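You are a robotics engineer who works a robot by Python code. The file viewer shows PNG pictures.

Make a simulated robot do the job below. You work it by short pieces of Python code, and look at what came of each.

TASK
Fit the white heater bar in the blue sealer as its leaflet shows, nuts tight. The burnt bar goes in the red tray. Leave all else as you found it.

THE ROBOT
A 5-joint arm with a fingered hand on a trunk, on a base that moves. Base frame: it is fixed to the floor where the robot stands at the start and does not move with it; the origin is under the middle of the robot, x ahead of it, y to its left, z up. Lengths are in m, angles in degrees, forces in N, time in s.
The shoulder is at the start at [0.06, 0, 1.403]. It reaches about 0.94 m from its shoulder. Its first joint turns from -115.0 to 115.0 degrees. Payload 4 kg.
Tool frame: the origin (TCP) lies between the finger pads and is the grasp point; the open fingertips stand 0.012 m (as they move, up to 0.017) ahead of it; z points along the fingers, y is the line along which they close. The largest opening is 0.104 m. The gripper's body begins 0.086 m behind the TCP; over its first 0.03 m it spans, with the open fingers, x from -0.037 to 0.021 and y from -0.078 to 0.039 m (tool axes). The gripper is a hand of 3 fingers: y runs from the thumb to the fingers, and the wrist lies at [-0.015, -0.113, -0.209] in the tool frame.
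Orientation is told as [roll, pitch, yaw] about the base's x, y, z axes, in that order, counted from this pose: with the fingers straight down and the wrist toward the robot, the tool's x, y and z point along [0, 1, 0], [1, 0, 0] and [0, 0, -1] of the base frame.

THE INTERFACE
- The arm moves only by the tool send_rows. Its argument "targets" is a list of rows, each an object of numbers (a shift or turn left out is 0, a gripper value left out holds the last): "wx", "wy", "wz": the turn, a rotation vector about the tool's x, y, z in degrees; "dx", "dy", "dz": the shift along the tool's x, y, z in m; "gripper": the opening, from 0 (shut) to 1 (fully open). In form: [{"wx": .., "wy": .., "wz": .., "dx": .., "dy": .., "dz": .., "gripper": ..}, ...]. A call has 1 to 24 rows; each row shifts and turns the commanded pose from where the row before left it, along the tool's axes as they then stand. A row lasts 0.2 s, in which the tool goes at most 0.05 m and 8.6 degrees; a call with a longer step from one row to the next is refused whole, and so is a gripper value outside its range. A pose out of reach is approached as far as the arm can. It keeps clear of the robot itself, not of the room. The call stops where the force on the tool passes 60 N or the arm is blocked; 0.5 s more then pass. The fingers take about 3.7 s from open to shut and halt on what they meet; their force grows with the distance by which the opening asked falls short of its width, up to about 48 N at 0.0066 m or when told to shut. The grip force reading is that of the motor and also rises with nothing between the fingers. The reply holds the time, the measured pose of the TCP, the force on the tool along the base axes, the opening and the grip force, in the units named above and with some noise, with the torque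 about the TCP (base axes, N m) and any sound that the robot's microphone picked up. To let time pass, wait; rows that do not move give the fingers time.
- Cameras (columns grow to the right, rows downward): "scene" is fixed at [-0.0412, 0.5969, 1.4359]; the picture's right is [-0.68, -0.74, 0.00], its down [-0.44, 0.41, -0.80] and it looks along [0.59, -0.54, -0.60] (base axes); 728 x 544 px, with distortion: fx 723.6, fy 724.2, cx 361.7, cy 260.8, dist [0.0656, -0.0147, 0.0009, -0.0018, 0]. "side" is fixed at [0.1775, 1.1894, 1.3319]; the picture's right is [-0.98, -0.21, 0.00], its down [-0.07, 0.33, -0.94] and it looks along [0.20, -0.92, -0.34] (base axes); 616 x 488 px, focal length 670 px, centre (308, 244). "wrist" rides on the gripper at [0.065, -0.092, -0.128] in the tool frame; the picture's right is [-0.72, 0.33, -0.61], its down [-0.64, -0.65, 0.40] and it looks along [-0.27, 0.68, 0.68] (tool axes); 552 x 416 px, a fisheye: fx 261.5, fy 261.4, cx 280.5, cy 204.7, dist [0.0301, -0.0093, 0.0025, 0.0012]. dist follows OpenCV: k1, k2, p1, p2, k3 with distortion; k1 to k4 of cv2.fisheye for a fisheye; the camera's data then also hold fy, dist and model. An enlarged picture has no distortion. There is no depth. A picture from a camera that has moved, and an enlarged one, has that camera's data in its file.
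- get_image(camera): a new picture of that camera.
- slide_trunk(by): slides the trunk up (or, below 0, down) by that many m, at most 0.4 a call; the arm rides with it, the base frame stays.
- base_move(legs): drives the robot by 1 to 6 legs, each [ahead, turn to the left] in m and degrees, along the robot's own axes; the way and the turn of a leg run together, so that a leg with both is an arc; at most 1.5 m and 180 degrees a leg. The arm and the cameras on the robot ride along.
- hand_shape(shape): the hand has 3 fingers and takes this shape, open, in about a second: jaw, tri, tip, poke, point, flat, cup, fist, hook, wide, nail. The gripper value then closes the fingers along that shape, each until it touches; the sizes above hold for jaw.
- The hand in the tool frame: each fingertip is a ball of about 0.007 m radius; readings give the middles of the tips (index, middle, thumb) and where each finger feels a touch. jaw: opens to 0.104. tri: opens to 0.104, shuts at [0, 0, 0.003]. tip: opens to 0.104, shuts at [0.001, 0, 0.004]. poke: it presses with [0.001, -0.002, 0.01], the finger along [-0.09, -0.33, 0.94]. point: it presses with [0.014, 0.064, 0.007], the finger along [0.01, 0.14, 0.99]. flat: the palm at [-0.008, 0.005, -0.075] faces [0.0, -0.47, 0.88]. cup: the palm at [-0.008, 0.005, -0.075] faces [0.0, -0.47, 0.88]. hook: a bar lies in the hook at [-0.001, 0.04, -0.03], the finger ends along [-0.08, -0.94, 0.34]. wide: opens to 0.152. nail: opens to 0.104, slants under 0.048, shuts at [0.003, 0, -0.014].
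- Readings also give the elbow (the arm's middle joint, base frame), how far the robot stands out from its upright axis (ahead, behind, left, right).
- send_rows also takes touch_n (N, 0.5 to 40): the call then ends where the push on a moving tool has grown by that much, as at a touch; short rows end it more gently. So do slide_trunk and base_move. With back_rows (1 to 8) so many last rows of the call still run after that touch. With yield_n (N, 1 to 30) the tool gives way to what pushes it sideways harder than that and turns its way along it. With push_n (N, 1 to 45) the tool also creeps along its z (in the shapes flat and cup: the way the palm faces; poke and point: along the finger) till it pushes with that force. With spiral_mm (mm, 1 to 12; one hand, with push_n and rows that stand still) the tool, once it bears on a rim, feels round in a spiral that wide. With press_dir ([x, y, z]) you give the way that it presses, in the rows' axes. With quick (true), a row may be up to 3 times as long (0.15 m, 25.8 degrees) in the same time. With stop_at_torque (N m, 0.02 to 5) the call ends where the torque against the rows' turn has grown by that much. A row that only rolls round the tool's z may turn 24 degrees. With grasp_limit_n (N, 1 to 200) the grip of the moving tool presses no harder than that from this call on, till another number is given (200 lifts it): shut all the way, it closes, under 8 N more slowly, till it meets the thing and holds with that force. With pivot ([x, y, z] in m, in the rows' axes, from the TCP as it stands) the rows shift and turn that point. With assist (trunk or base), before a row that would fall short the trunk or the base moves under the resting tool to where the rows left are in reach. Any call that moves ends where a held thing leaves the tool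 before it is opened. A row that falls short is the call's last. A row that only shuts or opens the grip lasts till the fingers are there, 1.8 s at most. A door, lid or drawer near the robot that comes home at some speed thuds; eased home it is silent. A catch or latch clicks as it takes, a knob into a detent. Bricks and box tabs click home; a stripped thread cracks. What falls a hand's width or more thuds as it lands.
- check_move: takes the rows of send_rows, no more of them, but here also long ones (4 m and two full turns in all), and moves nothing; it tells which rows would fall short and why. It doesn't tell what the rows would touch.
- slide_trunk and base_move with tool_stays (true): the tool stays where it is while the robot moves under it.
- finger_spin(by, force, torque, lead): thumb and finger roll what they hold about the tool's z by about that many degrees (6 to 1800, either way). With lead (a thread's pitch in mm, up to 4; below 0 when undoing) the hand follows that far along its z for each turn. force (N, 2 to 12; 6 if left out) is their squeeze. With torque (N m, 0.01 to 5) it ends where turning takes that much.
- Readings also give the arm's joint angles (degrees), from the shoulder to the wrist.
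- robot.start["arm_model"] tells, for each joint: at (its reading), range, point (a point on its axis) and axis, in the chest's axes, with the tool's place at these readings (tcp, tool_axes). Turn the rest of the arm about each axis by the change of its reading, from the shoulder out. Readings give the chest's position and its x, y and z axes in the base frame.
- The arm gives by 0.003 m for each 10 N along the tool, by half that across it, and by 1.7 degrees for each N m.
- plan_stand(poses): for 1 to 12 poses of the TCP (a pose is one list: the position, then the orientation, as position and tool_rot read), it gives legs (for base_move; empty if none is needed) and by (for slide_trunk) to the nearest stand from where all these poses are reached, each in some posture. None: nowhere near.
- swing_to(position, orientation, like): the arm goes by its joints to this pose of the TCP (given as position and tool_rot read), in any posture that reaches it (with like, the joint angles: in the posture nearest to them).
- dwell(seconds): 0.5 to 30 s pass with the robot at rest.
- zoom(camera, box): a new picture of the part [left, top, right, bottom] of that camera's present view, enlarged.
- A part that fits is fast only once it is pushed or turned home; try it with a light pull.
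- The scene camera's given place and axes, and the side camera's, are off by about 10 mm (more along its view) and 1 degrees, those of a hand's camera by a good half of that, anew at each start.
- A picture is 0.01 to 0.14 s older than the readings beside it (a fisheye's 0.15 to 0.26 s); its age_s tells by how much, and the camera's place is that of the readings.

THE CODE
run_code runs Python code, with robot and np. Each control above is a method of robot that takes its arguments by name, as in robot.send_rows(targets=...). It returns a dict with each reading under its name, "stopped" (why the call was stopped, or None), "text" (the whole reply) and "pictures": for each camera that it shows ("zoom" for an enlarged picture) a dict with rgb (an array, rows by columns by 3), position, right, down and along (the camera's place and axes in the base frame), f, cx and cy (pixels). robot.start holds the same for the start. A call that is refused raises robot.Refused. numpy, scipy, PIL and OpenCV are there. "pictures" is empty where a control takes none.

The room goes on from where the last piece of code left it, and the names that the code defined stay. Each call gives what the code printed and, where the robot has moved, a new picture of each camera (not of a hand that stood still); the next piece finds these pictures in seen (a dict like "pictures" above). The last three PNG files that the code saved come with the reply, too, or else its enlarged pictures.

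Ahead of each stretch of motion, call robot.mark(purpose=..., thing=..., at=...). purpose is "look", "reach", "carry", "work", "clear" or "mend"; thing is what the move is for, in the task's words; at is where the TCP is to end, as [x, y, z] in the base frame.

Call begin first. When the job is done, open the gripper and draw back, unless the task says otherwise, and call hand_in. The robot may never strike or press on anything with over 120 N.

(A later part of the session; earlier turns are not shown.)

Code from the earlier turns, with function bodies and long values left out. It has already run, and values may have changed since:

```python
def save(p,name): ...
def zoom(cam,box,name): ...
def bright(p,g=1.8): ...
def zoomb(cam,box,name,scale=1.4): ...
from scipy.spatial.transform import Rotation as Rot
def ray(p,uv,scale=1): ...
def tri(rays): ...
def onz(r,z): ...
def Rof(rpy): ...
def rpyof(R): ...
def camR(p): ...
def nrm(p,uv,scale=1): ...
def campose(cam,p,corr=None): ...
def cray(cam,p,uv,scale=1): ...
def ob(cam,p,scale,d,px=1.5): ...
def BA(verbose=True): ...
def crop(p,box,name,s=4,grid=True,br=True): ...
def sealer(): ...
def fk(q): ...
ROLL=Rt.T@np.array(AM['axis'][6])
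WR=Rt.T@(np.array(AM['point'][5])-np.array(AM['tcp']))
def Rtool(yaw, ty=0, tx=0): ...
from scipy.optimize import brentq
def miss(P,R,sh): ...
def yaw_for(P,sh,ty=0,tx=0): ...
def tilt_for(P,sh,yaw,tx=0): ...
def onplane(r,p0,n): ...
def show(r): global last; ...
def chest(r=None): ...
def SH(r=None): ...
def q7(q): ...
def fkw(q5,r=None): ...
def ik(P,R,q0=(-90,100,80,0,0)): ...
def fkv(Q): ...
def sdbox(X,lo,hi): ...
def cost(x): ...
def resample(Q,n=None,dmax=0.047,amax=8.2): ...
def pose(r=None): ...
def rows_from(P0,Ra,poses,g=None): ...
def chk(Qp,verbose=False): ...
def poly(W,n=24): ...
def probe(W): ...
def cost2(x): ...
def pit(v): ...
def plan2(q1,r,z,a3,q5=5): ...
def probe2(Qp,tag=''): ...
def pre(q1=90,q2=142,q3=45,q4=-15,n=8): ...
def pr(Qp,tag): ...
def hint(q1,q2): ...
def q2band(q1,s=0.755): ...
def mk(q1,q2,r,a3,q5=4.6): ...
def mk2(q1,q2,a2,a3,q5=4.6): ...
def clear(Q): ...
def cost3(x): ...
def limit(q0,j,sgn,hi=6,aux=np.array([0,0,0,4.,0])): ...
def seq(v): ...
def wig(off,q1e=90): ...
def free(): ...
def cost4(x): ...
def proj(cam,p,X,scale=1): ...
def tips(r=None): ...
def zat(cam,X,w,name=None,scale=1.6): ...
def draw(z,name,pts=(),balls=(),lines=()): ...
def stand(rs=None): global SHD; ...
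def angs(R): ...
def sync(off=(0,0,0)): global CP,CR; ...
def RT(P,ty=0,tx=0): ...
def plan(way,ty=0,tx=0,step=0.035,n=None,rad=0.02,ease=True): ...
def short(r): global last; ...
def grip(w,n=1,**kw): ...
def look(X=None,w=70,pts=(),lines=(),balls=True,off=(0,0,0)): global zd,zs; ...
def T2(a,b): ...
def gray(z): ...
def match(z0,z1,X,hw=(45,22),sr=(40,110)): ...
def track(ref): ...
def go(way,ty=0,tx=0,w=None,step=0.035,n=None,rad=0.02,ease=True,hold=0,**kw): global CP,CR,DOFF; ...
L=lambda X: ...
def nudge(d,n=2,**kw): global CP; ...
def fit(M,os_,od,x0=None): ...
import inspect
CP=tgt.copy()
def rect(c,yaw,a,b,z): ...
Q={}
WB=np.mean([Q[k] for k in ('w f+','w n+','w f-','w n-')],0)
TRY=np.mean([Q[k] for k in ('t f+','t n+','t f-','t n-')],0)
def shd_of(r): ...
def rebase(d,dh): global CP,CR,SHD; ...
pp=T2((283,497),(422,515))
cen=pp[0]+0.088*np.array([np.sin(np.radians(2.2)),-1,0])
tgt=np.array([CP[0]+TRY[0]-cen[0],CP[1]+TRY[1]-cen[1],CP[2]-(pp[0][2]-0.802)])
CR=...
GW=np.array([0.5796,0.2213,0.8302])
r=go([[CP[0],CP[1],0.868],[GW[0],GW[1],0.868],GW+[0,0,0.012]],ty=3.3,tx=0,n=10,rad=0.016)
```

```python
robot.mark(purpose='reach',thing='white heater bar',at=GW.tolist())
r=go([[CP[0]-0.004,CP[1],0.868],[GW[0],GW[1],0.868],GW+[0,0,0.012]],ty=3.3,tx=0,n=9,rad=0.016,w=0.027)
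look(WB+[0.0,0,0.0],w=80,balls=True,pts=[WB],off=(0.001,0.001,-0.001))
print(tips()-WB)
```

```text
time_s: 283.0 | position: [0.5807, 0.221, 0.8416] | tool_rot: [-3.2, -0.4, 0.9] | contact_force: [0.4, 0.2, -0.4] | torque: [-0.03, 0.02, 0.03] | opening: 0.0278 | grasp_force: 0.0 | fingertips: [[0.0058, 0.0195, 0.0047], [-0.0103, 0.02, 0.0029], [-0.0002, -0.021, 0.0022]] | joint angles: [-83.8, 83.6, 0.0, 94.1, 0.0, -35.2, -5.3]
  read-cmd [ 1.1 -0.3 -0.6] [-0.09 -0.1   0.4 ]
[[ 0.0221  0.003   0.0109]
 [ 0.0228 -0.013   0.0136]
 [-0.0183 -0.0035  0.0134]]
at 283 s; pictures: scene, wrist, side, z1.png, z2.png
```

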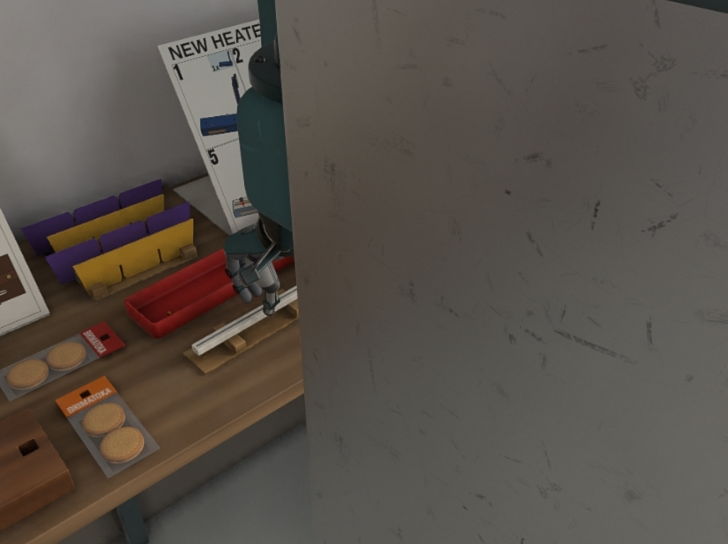

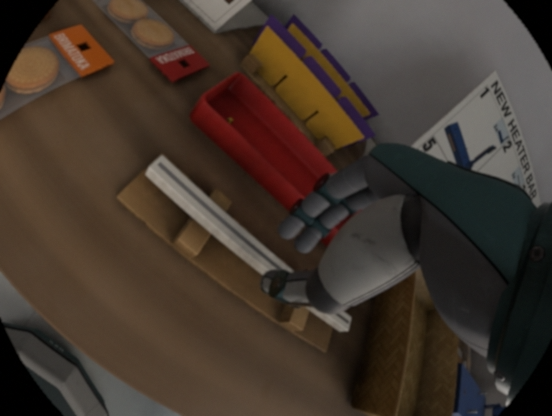

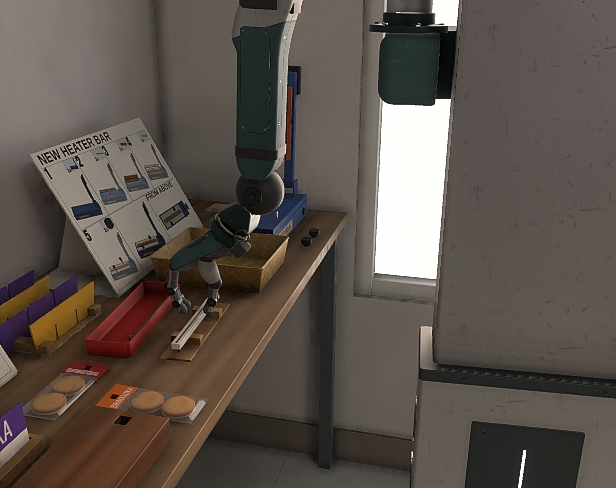

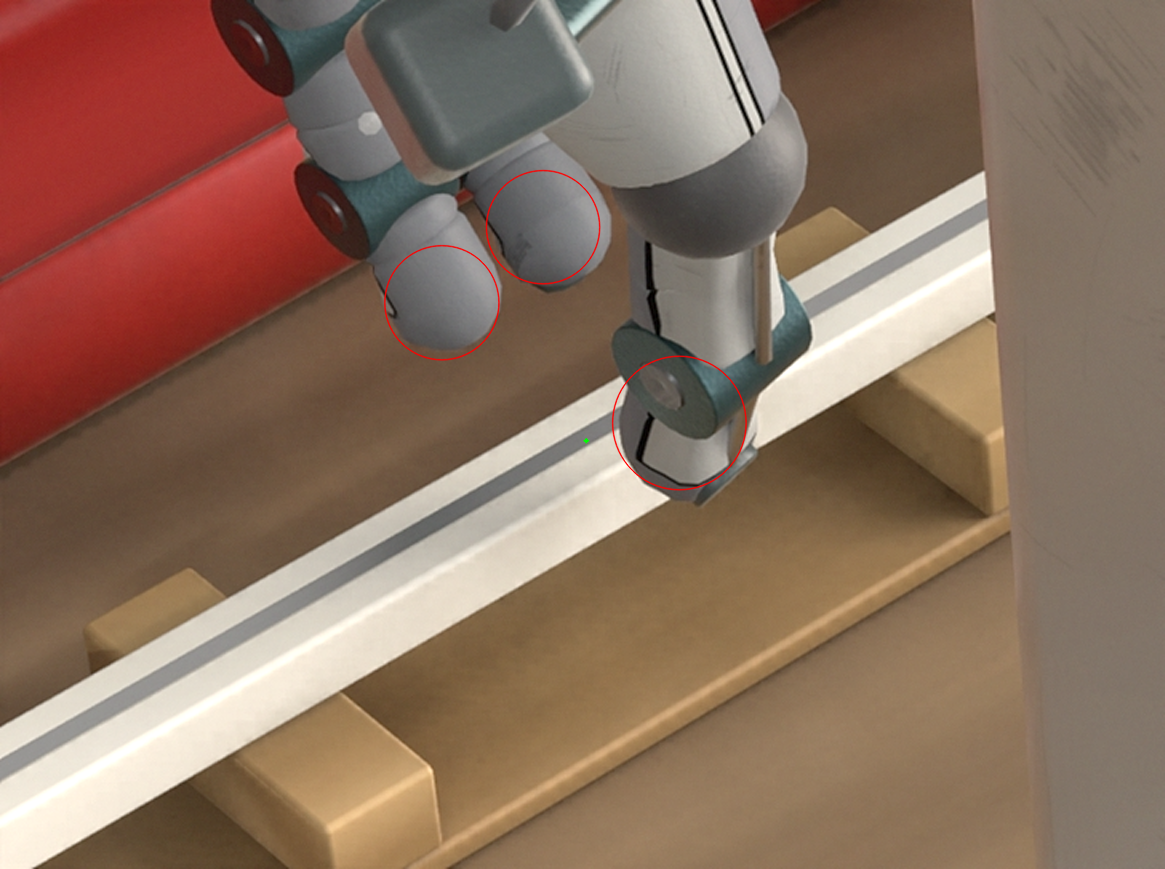

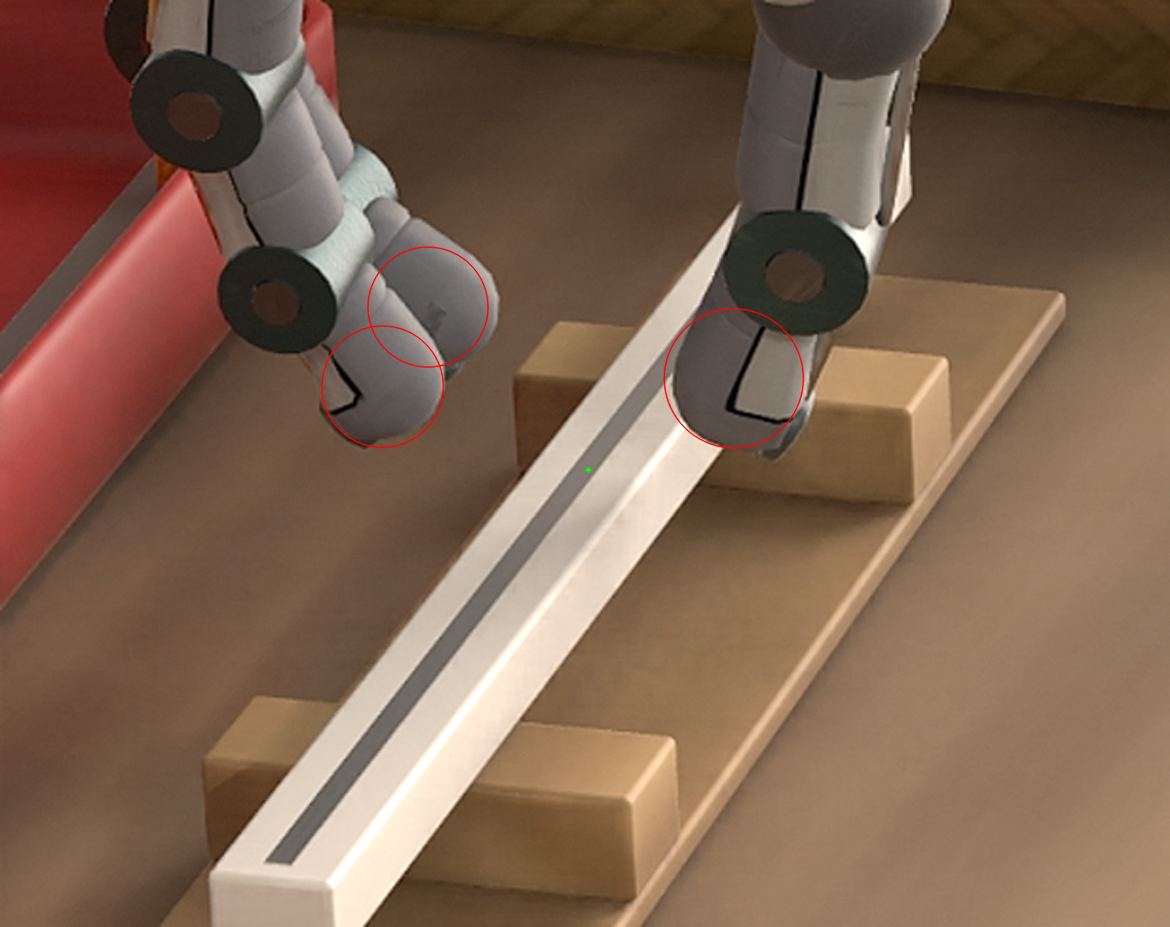

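```python
tgt=CP+[-0.0025,0.002,-0.0135]
robot.mark(purpose='reach',thing='white heater bar',at=tgt.tolist())
r=go([tgt],ty=3.3,tx=-0.2,n=4,w=0.022)
r=grip(0.0,grasp_limit_n=30)
look(WB+[0.0,0,0.0],w=110,balls=True,pts=[WB],off=(0.0005,0.001,-0.001))
print(tips()-WB)
```

```text
time_s: 284.3 | position: [0.5778, 0.223, 0.8286] | tool_rot: [-3.2, -0.1, 1.1] | contact_force: [1.4, 0.4, 0.3] | torque: [-0.01, 0.01, -0.01] | opening: 0.0234 | grasp_force: 0.1 | fingertips: [[0.0055, 0.0181, 0.0038], [-0.0112, 0.0178, 0.0034], [-0.0002, -0.021, 0.0022]] | joint angles: [-84.0, 85.6, 0.0, 92.3, 0.0, -35.1, -5.3]
  read-cmd [ 0.7 -0.3 -0.1] [-0.12 -0.1   0.3 ]
time_s: 285.9 | position: [0.5778, 0.2225, 0.8286] | tool_rot: [-3.3, -0.1, 1.1] | contact_force: [0.1, 0.5, 0.4] | mean force: [-0.08, 0.06, 0.32] | torque: [-0.07, -0.01, 0.02] | opening: 0.0038 | grasp_force: 29.7 | fingertips: [[0.0064, 0.0071, 0.0038], [-0.011, 0.0072, 0.0035], [0.0005, -0.0111, 0.0022]] | touch: [[0.0064, 0.0033, 0.0034], [-0.0101, 0.0031, 0.0037], [0.0011, -0.0069, 0.003]] | joint angles: [-83.9, 85.6, 0.0, 92.3, 0.0, -35.1, -5.4]
[[ 0.0067  0.005  -0.0014]
 [ 0.0072 -0.0124 -0.0001]
 [-0.0114 -0.0012  0.0005]]
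at 286 s; pictures: scene, wrist, side, z1.png, z2.png
```

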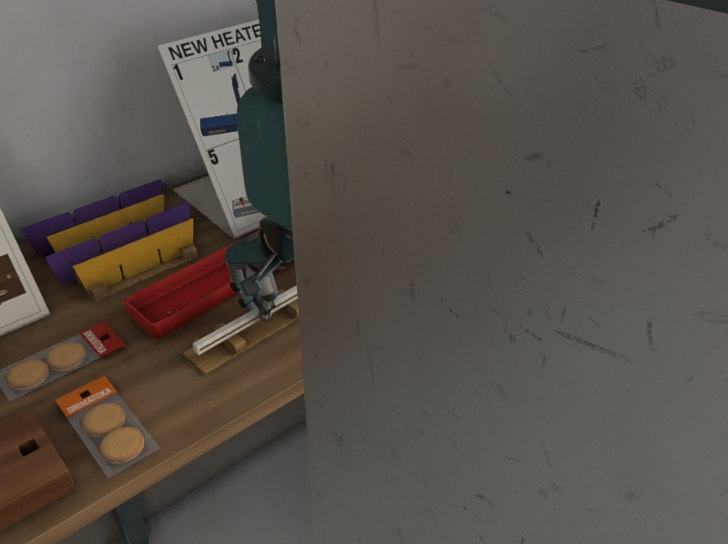

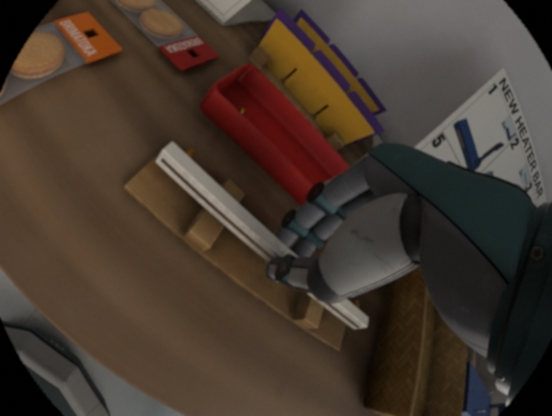

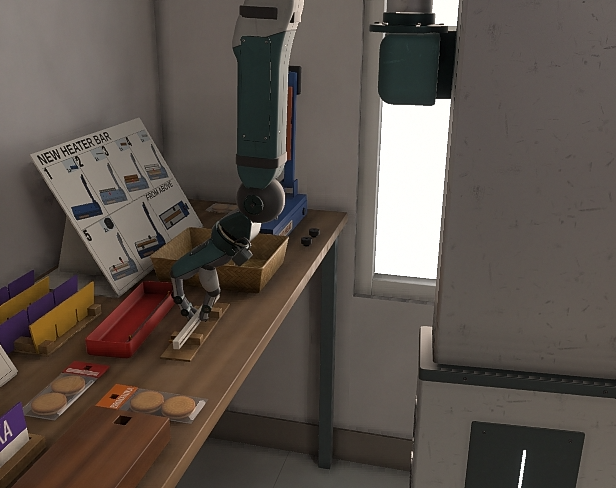

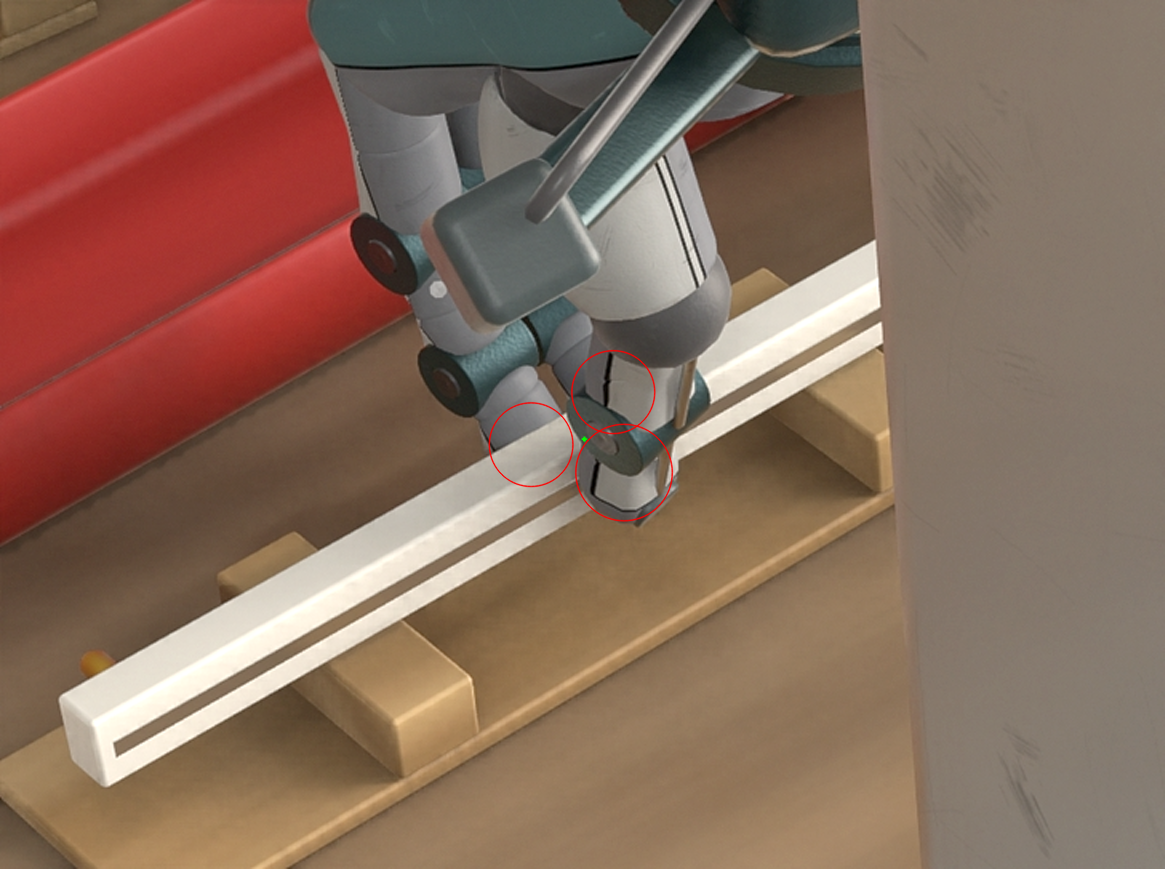

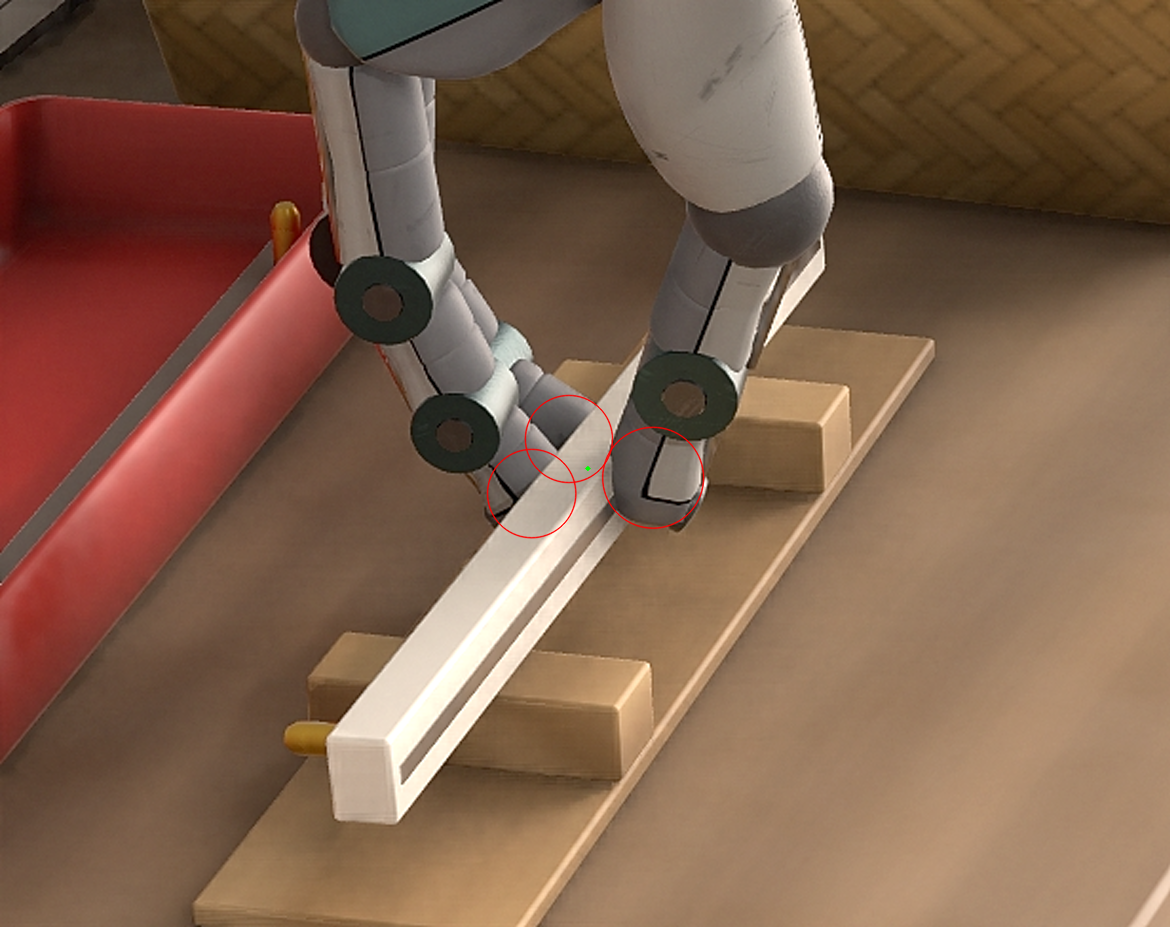

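```python
for n_,a,b in [('tf',(60,697),(327,738)),('tn',(93,722),(390,739)),('bn',(107,787),(398,824)),('pin',(84,657),(285,737))]:
    t=T2(a,b); Q['r'+n_]=t[0]; print(n_,t[0],round(t[1]*1000,2))
o,d=cray('side',zd,(826,266),zd['s']); t=(Q['rbn'][1]-0.2-o[1])/d[1]; Q['rbn-']=o+t*d; print(Q['rbn-'])
print(robot.start['arm_model'])
```

```text
tf [0.5796 0.3234 0.8295] 0.14
tn [0.57   0.3231 0.8305] 0.02
bn [0.5696 0.323  0.8165] 0.05
pin [0.5914 0.3126 0.8228] 0.13
[0.574  0.123  0.8165]
{'at': [98.11, 143.01, 0.0, 142.95, 0.0, -85.63, 4.48], 'range': [[-112.0, 112.0], [-18.0, 155.0], [0.0, 0.0], [2.0, 147.0], [0.0, 0.0], [-115.0, 115.0], [-172.0, 172.0]], 'point': [[0.06, -0.0001, -0.0999], [0.06, -0.0001, 0.0001], [0.0514, -0.0607, -0.0813], [0.0354, -0.1727, -0.2935], [0.0523, -0.0545, -0.2982], [0.085, 0.1751, -0.2319], [0.0884, 0.1991, -0.2976]], 'axis': [[0.0, 0.0001, -1.0], [0.99, -0.1411, 0.0], [0.0, 0.0, 0.0], [0.99, -0.1411, 0.0], [0.0, 0.0, 0.0], [0.99, -0.1411, 0.0], [0.049, 0.344, -0.9377]], 'slides': [False, False, False, False, False, False, False], 'tcp': [0.1187, 0.2851, -0.4408], 'tool_axes': [[0.9766, -0.2132, -0.0272], [-0.1376, -0.5233, -0.841], [0.165, 0.8251, -0.5404]]}
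at 286 s; pictures: none, as the robot has not moved
```

```python
E=np.array([0.5806,0.223,0.817]); e_t=CR.T@(E-CP); a_t=CR.T@np.array([-0.022,1,0])
def pivpose(Ew,tx):
    def pr(ty):
        P=CP.copy()
        for _ in range(4): R=RT(P,ty,tx); P=Ew-R@e_t
        return P,RT(P,ty,tx)
    ty=brentq(lambda t:(pr(t)[1]@a_t)[2],-10,15); return pr(ty)
PS=[]
for u in np.linspace(0,1,11)[1:]:
    u=0.3*u+0.7*u*u*(3-2*u)
    PS.append(pivpose(E+[-0.010*u,0,0.002*np.sin(np.pi*u)+0.0012*u],-0.2-46.8*u))
for P,R in PS[::3]:
    a=R@a_t; print(P,np.round(angs(R),1),'bar yaw',np.degrees(np.arctan2(-a[0],a[1])).round(2))
rows=rows_from(CP,CR,PS)
print(robot.check_move(targets=rows)['text'])
print(ik(*PS[-1],q0=(-84,70,70,20,-5)))
```

```text
Traceback (most recent call last):
  File "code106", line 7, in <lambda>
    ty=brentq(lambda t:(pr(t)[1]@a_t)[2],-10,15); return pr(ty)
                        ~~^^^
  File "code106", line 5, in pr
    for _ in range(4): R=RT(P,ty,tx); P=Ew-R@e_t
                         ~~^^^^^^^^^
  File "code45", line 13, in RT
    def RT(P,ty=0,tx=0): return Rtool(yaw_for(P,SHD,ty,tx),ty,tx)
                                      ~~~~~~~^^^^^^^^^^^^^
  File "code10", line 27, in yaw_for
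    return brentq(lambda y:miss(np.array(P),Rtool(y,ty,tx),sh),az-60,az+60)
ValueError: f(a) and f(b) must have different signs
at 286 s; pictures: none, as the robot has not moved
```

```python
print(ROLL,WR,a_t,a_t@ROLL)
def miss2(P,R,sh):
    w=P+R@WR-sh; a=R@ROLL
    return (a[0]*w[1]-a[1]*w[0])
def pivpose(Ew,tx,yaw,e=None):
    e=e_t if e is None else e
    f=lambda t:miss2(Ew-Rtool(yaw,t,tx)@e,Rtool(yaw,t,tx),SHD)
    ty=brentq(f,-20,20); R=Rtool(yaw,ty,tx); return Ew-R@e,R
for yaw in (3,1,-1,-3,-5,-7,-9):
    P,R=pivpose(E+[-0.01,0,0.001],-47,yaw); a=R@a_t
    print(yaw,P,np.round(angs(R),1),'bar yaw',np.degrees(np.arctan2(-a[0],a[1])).round(2),'pitch',np.degrees(np.arcsin(a[2])).round(2))
```

```text
[0.     0.6018 0.7987] [-0.0151 -0.1135 -0.2092] [ 0.9986 -0.001  -0.0576] -0.04657384446099882
3 [0.5768 0.2228 0.8285] [  3.   -1.1 -47. ] bar yaw 0.62 pitch 3.39
1 [0.5767 0.2227 0.8286] [  1.   -0.8 -47. ] bar yaw -1.38 pitch 3.06
-1 [0.5767 0.2225 0.8286] [ -1.   -0.4 -47. ] bar yaw -3.38 pitch 2.73
-3 [0.5767 0.2224 0.8286] [ -3.   -0.1 -47. ] bar yaw -5.38 pitch 2.4
-5 [0.5767 0.2222 0.8286] [ -5.    0.2 -47. ] bar yaw -7.37 pitch 2.08
-7 [0.5767 0.2221 0.8286] [ -7.    0.5 -47. ] bar yaw -9.37 pitch 1.75
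-9 [0.5766 0.2219 0.8286] [ -9.    0.9 -47. ] bar yaw -11.37 pitch 1.42
at 286 s; pictures: none, as the robot has not moved
```

```python
y0=angs(CR)[0]; PS=[]
for u in np.linspace(0,1,11)[1:]:
    u=0.3*u+0.7*u*u*(3-2*u)
    PS.append(pivpose(E+[-0.010*u,0,0.002*np.sin(np.pi*u)+0.004*u],-0.2-46.8*u,y0+(3.4-y0)*u))
rows=rows_from(CP,CR,PS)
c=robot.check_move(targets=rows); print(c['text'])
assert 'every row is in reach' in c['text']
robot.mark(purpose='mend',thing='white heater bar',at=PS[-1][0].tolist())
r=short(robot.send_rows(targets=rows,touch_n=6))
if not r['stopped']: CP,CR=PS[-1]
print(pose()[0]-CP,np.array(angs(pose()[1]))-angs(CR))
look(WB+[0.02,0,0.0],w=120,balls=False)
```

```text
every row is in reach
fingertips at the last pose, as now bent (base frame): [[0.579, 0.23, 0.824], [0.58, 0.213, 0.823], [0.568, 0.223, 0.838]]
time_s: 288.4 | position: [0.5771, 0.2227, 0.8303] | tool_rot: [1.5, 46.7, 4.5] | contact_force: [-0.2, 0.0, -0.5] | torque: [0.05, -0.01, 0.01] | opening: 0.0039 | grasp_force: 29.7 | fingertips: [[0.0051, 0.007, 0.0028], [-0.0063, 0.0073, 0.0044], [0.0, -0.0114, 0.0024]] | touch: [[0.0051, 0.0044, 0.0032], [-0.0057, 0.0044, 0.0034], [0.0, -0.0069, 0.0031]] | joint angles: [-84.1, 99.6, 0.0, 41.6, 0.0, 48.6, -6.5]
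[ 0.0003 -0.0002 -0.0012] [0.0082 0.1308 0.2902]
at 288 s; pictures: scene, wrist, side, z1.png, z2.png
```

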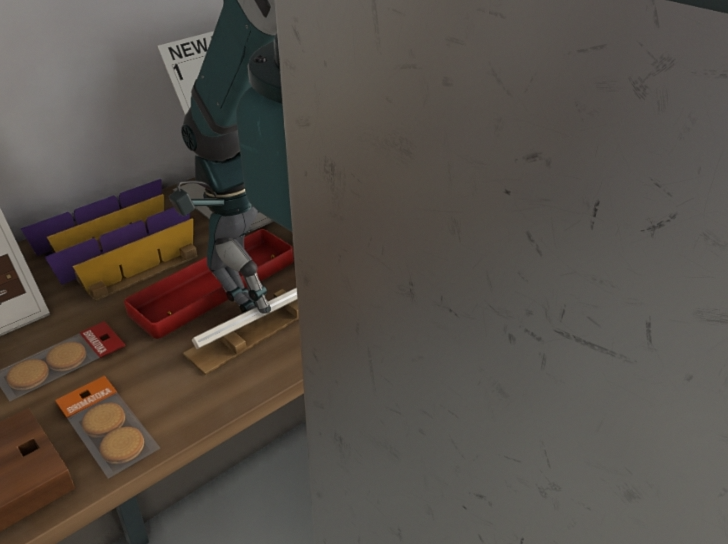

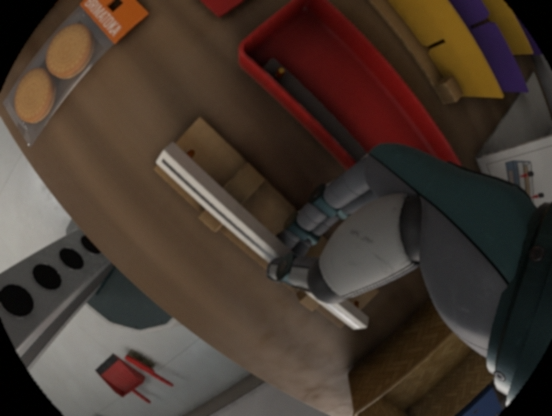

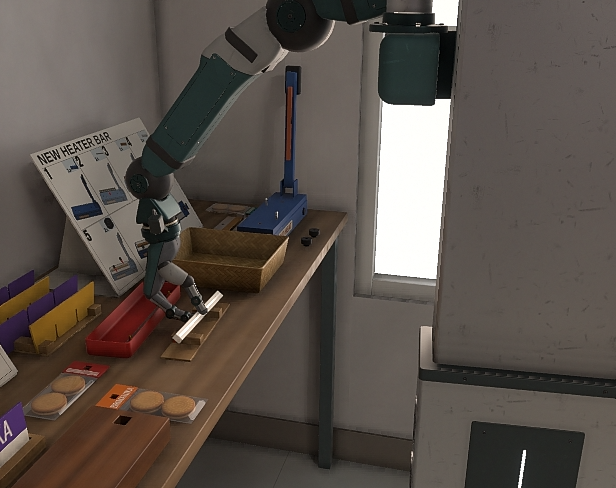

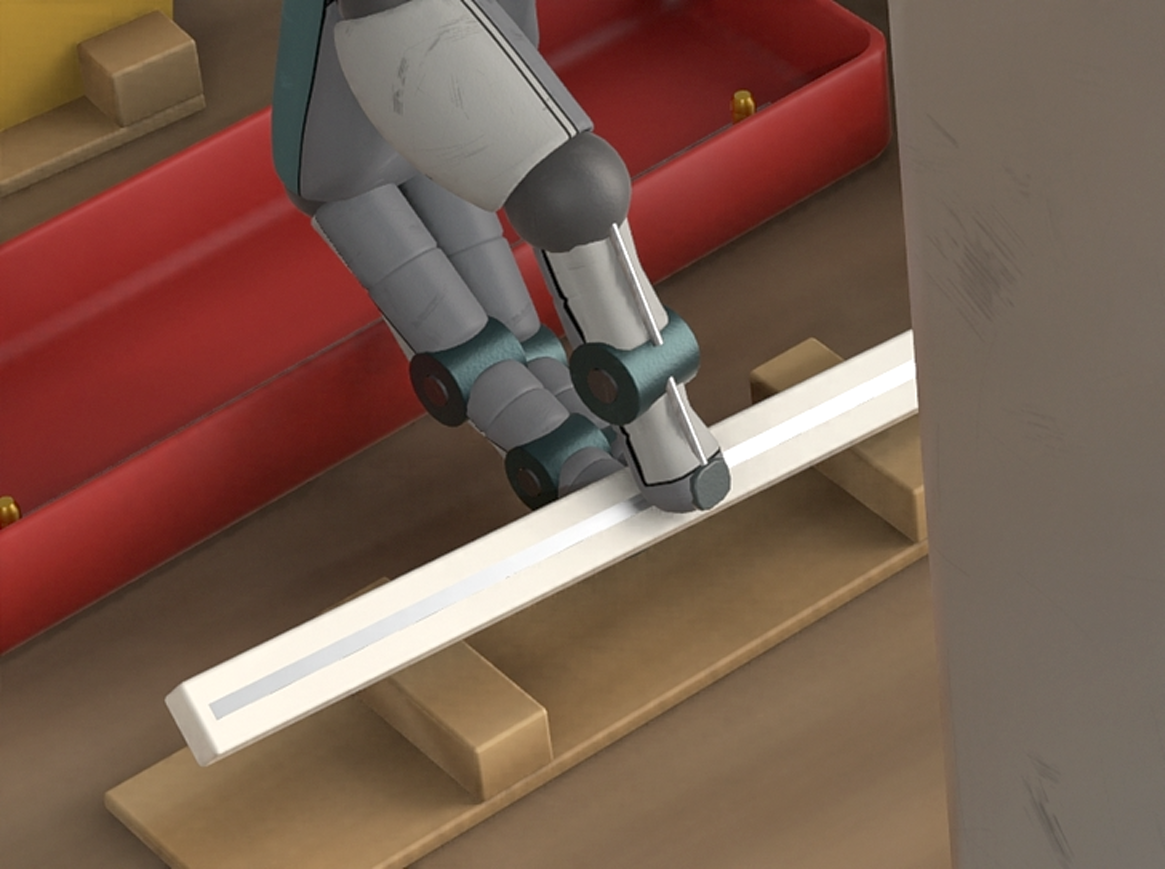

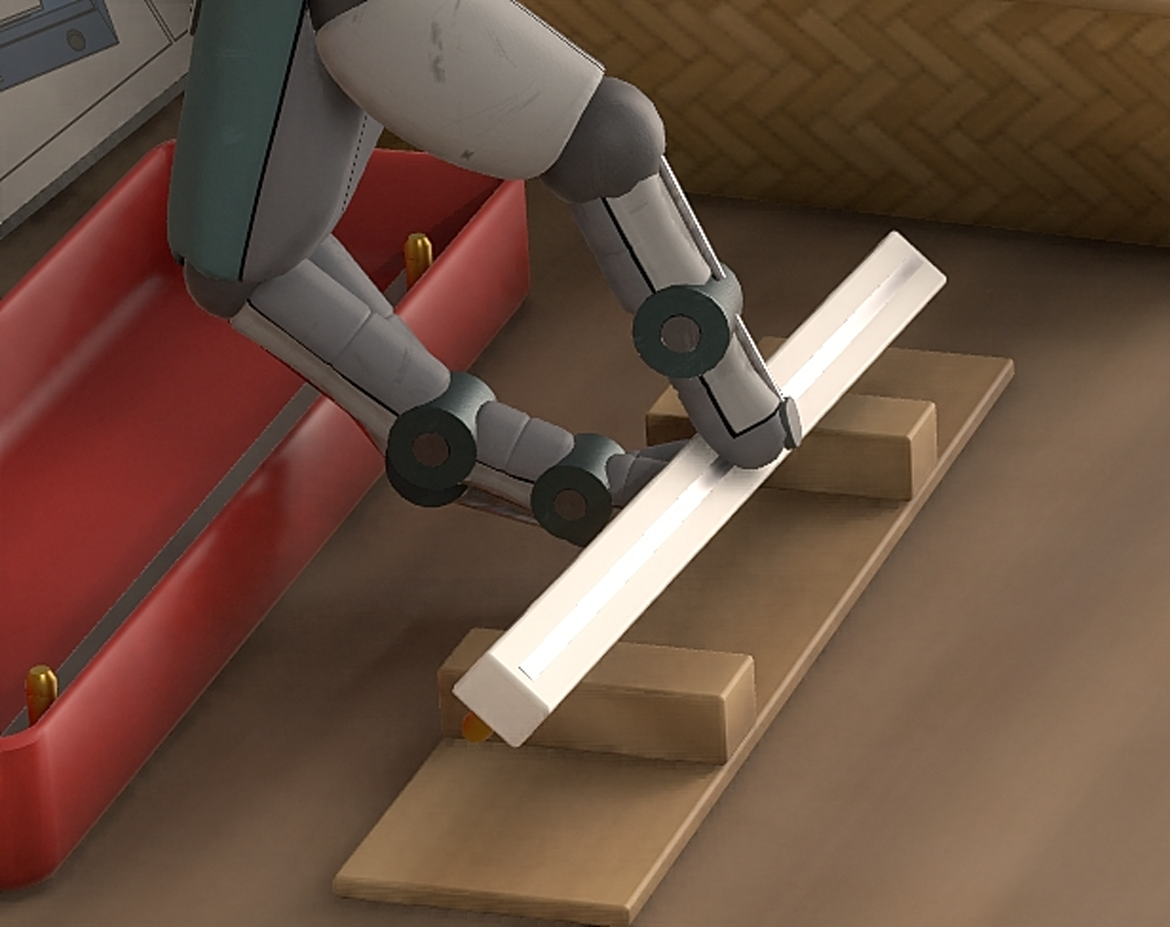

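```python
for n_,a,b in [('top',(186,681),(491,652)),('far',(165,698),(453,691)),('near',(222,752),(551,708)),('low',(204,769),(516,748)),('pip',(437,389),(431,450)),('dip',(531,480),(570,506)),('blk',(477,745),(724,697))]:
    t=T2(a,b); Q['r'+n_]=t[0]; print(n_,t[0],round(t[1]*1000,2))
o,d=cray('side',zd,(947,280),zd['s']); t=(Q['rnear'][1]-0.2-o[1])/d[1]; print('near-',o+t*d)
v=Q['rtop']-Q['rnear']; print('top face slope',np.degrees(np.arctan2(v[2],v[0])))
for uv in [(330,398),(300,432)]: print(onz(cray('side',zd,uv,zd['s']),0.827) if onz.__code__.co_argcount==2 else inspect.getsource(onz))
```

```text
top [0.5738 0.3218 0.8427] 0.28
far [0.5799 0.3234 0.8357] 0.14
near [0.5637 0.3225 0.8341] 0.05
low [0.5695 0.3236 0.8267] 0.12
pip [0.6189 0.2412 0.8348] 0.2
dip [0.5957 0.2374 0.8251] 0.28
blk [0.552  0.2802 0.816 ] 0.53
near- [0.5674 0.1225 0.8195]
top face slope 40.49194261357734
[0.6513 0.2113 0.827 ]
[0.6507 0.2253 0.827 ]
at 288 s; pictures: none, as the robot has not moved
```

```python
pz=np.array([0,-0.002,0.003]); C0=CP+CR@pz
PS=[pivpose(C0+[0,0,-0.0045*u],-47-2*u,3.4-3.8*u,pz) for u in (0.25,0.5,0.75,1)]
robot.mark(purpose='mend',thing='white heater bar',at=PS[-1][0].tolist())
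r=short(robot.send_rows(targets=rows_from(CP,CR,PS),touch_n=8,grasp_limit_n=15))
if not r['stopped']: CP,CR=PS[-1]
print(pose()[0]-CP,np.array(angs(pose()[1]))-angs(CR))
look(WB+[0.02,0,0.0],w=120,balls=False)
```

```text
time_s: 289.5 | position: [0.5772, 0.2219, 0.8268] | tool_rot: [1.2, 48.3, 1.5] | contact_force: [-0.6, 0.2, -0.3] | torque: [-0.01, -0.02, -0.01] | opening: 0.0046 | grasp_force: 14.8 | fingertips: [[0.0071, 0.008, 0.0036], [-0.0116, 0.0064, 0.0037], [0.0015, -0.0123, 0.0031]] | touch: [[0.0071, 0.0028, 0.0033], [-0.0125, 0.0024, 0.0037], [0.0003, -0.0067, 0.0029]] | joint angles: [-83.8, 102.6, 0.0, 36.1, 0.0, 52.6, -4.1]
[ 0.0004 -0.0007 -0.0001] [ 1.004  -0.1533  0.6938]
at 290 s; pictures: scene, wrist, side, z1.png, z2.png
```

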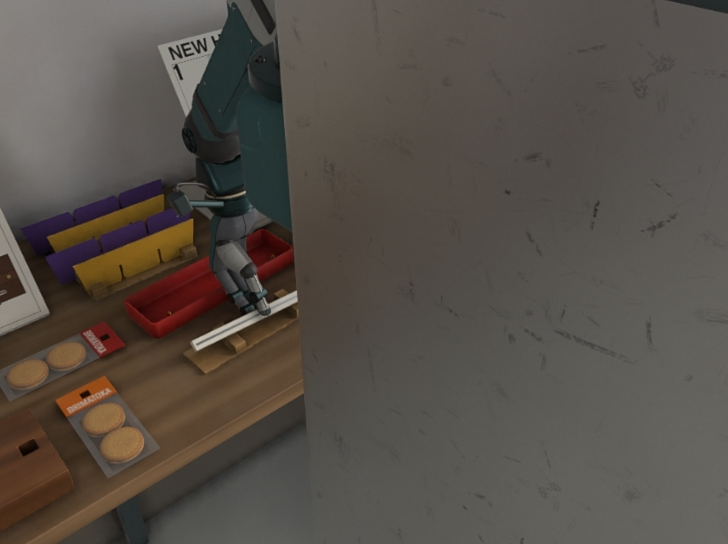

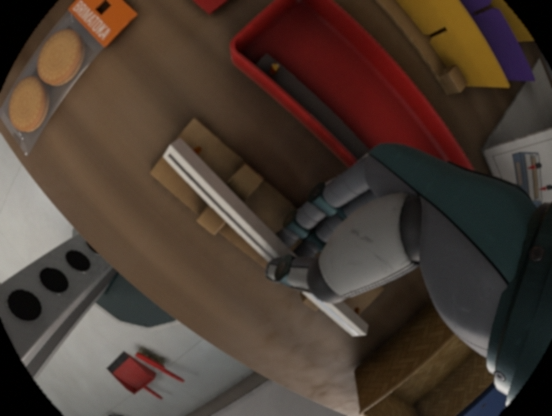

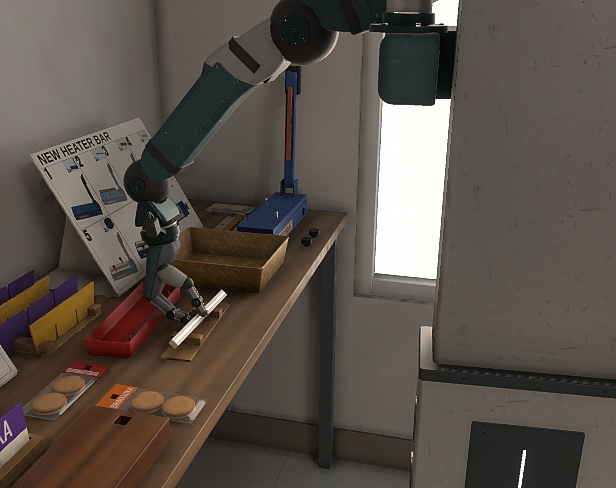

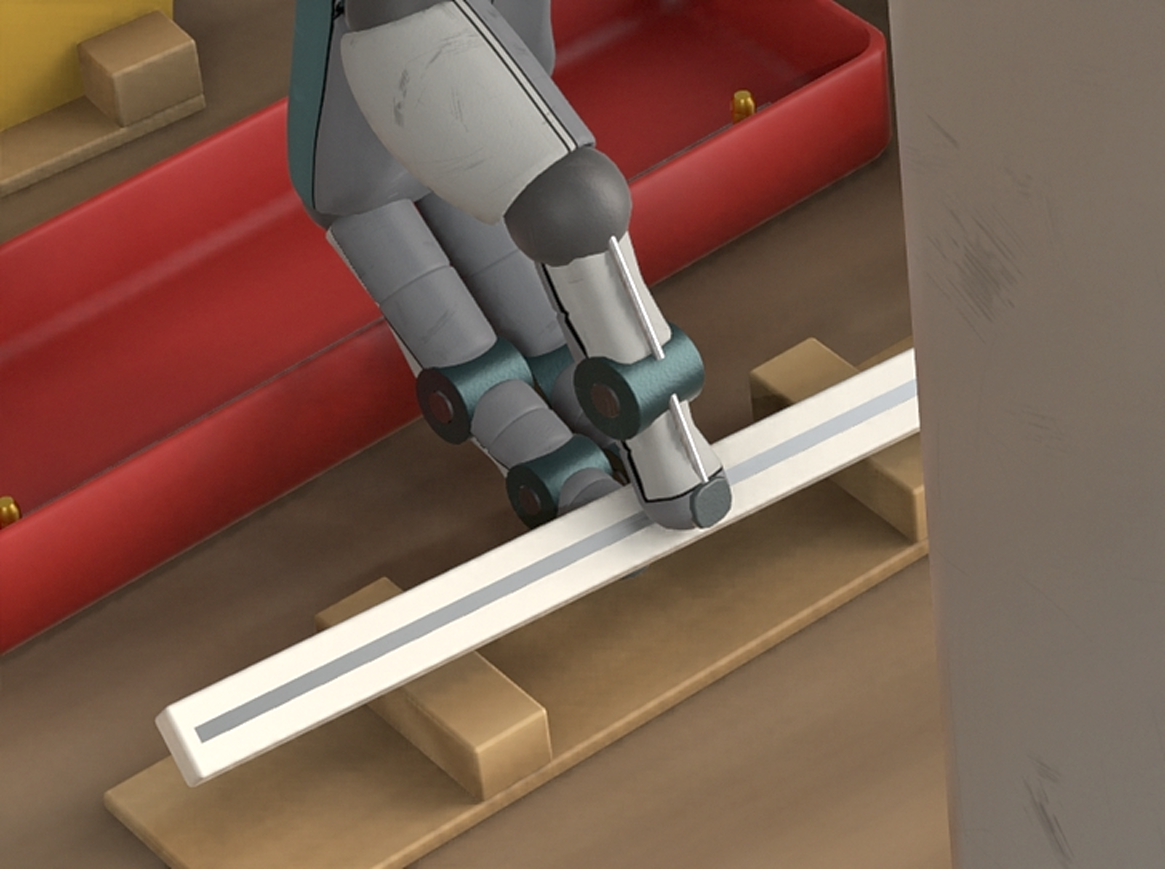

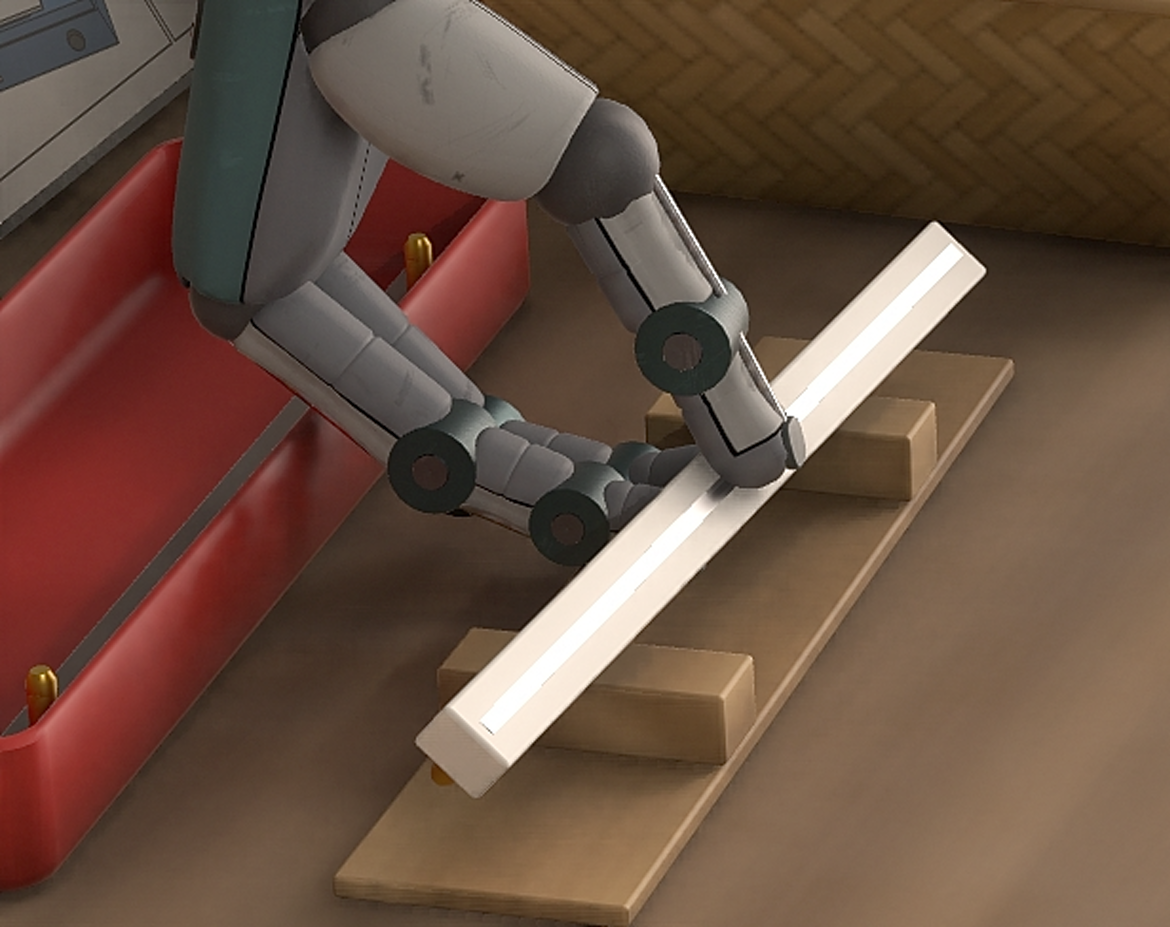

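```python
for n_,a,b in [('top',(168,705),(448,707)),('far',(155,720),(415,742)),('near',(204,778),(510,765)),('low',(191,789),(476,799))]:
    t=T2(a,b); Q['r'+n_]=t[0]; print(n_,t[0],round(t[1]*1000,2))
o,d=cray('side',zd,(987,271),zd['s']); t=(Q['rnear'][1]-0.2-o[1])/d[1]; print('near-',o+t*d)
o,d=cray('side',zd,(935,220),zd['s']); t=(Q['rtop'][1]-0.2-o[1])/d[1]; print('top-',o+t*d)
v=Q['rtop']-Q['rnear']; print('top face slope',np.degrees(np.arctan2(v[2],v[0])))
```

```text
top [0.5815 0.3223 0.8322] 0.23
far [0.5872 0.3227 0.8252] 0.02
near [0.5709 0.3233 0.8234] 0.09
low [0.5771 0.3232 0.8164] 0.17
near- [0.5592 0.1233 0.8226]
top- [0.5694 0.1223 0.8315]
top face slope 39.961649477165416
at 290 s; pictures: none, as the robot has not moved
```

```python
C0=CP+CR@pz
robot.mark(purpose='mend',thing='white heater bar',at=(CP-0.02*CR[:,2]).tolist())
PS=[pivpose(C0,-49,-0.4+4.6*u,pz) for u in (0.5,1)]
r=short(robot.send_rows(targets=rows_from(CP,CR,PS)+[{'gripper':0.016/0.104}])); CP,CR=PS[-1]
look(WB+[0.02,0,0.0],w=120,balls=False)
```

```text
time_s: 290.9 | position: [0.577, 0.2217, 0.8272] | tool_rot: [2.2, 48.3, 6.1] | contact_force: [-0.5, 0.1, 0.9] | torque: [-0.02, -0.04, -0.03] | opening: 0.013 | grasp_force: 0.0 | fingertips: [[0.0067, 0.0138, 0.0035], [-0.0117, 0.0109, 0.0033], [0.0, -0.0179, 0.0032]] | touch: [-, [-0.0131, 0.032, -0.001], -] | joint angles: [-84.1, 102.8, 0.0, 35.6, 0.0, 53.0, -7.6]
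at 291 s; pictures: scene, wrist, side, z1.png, z2.png
```

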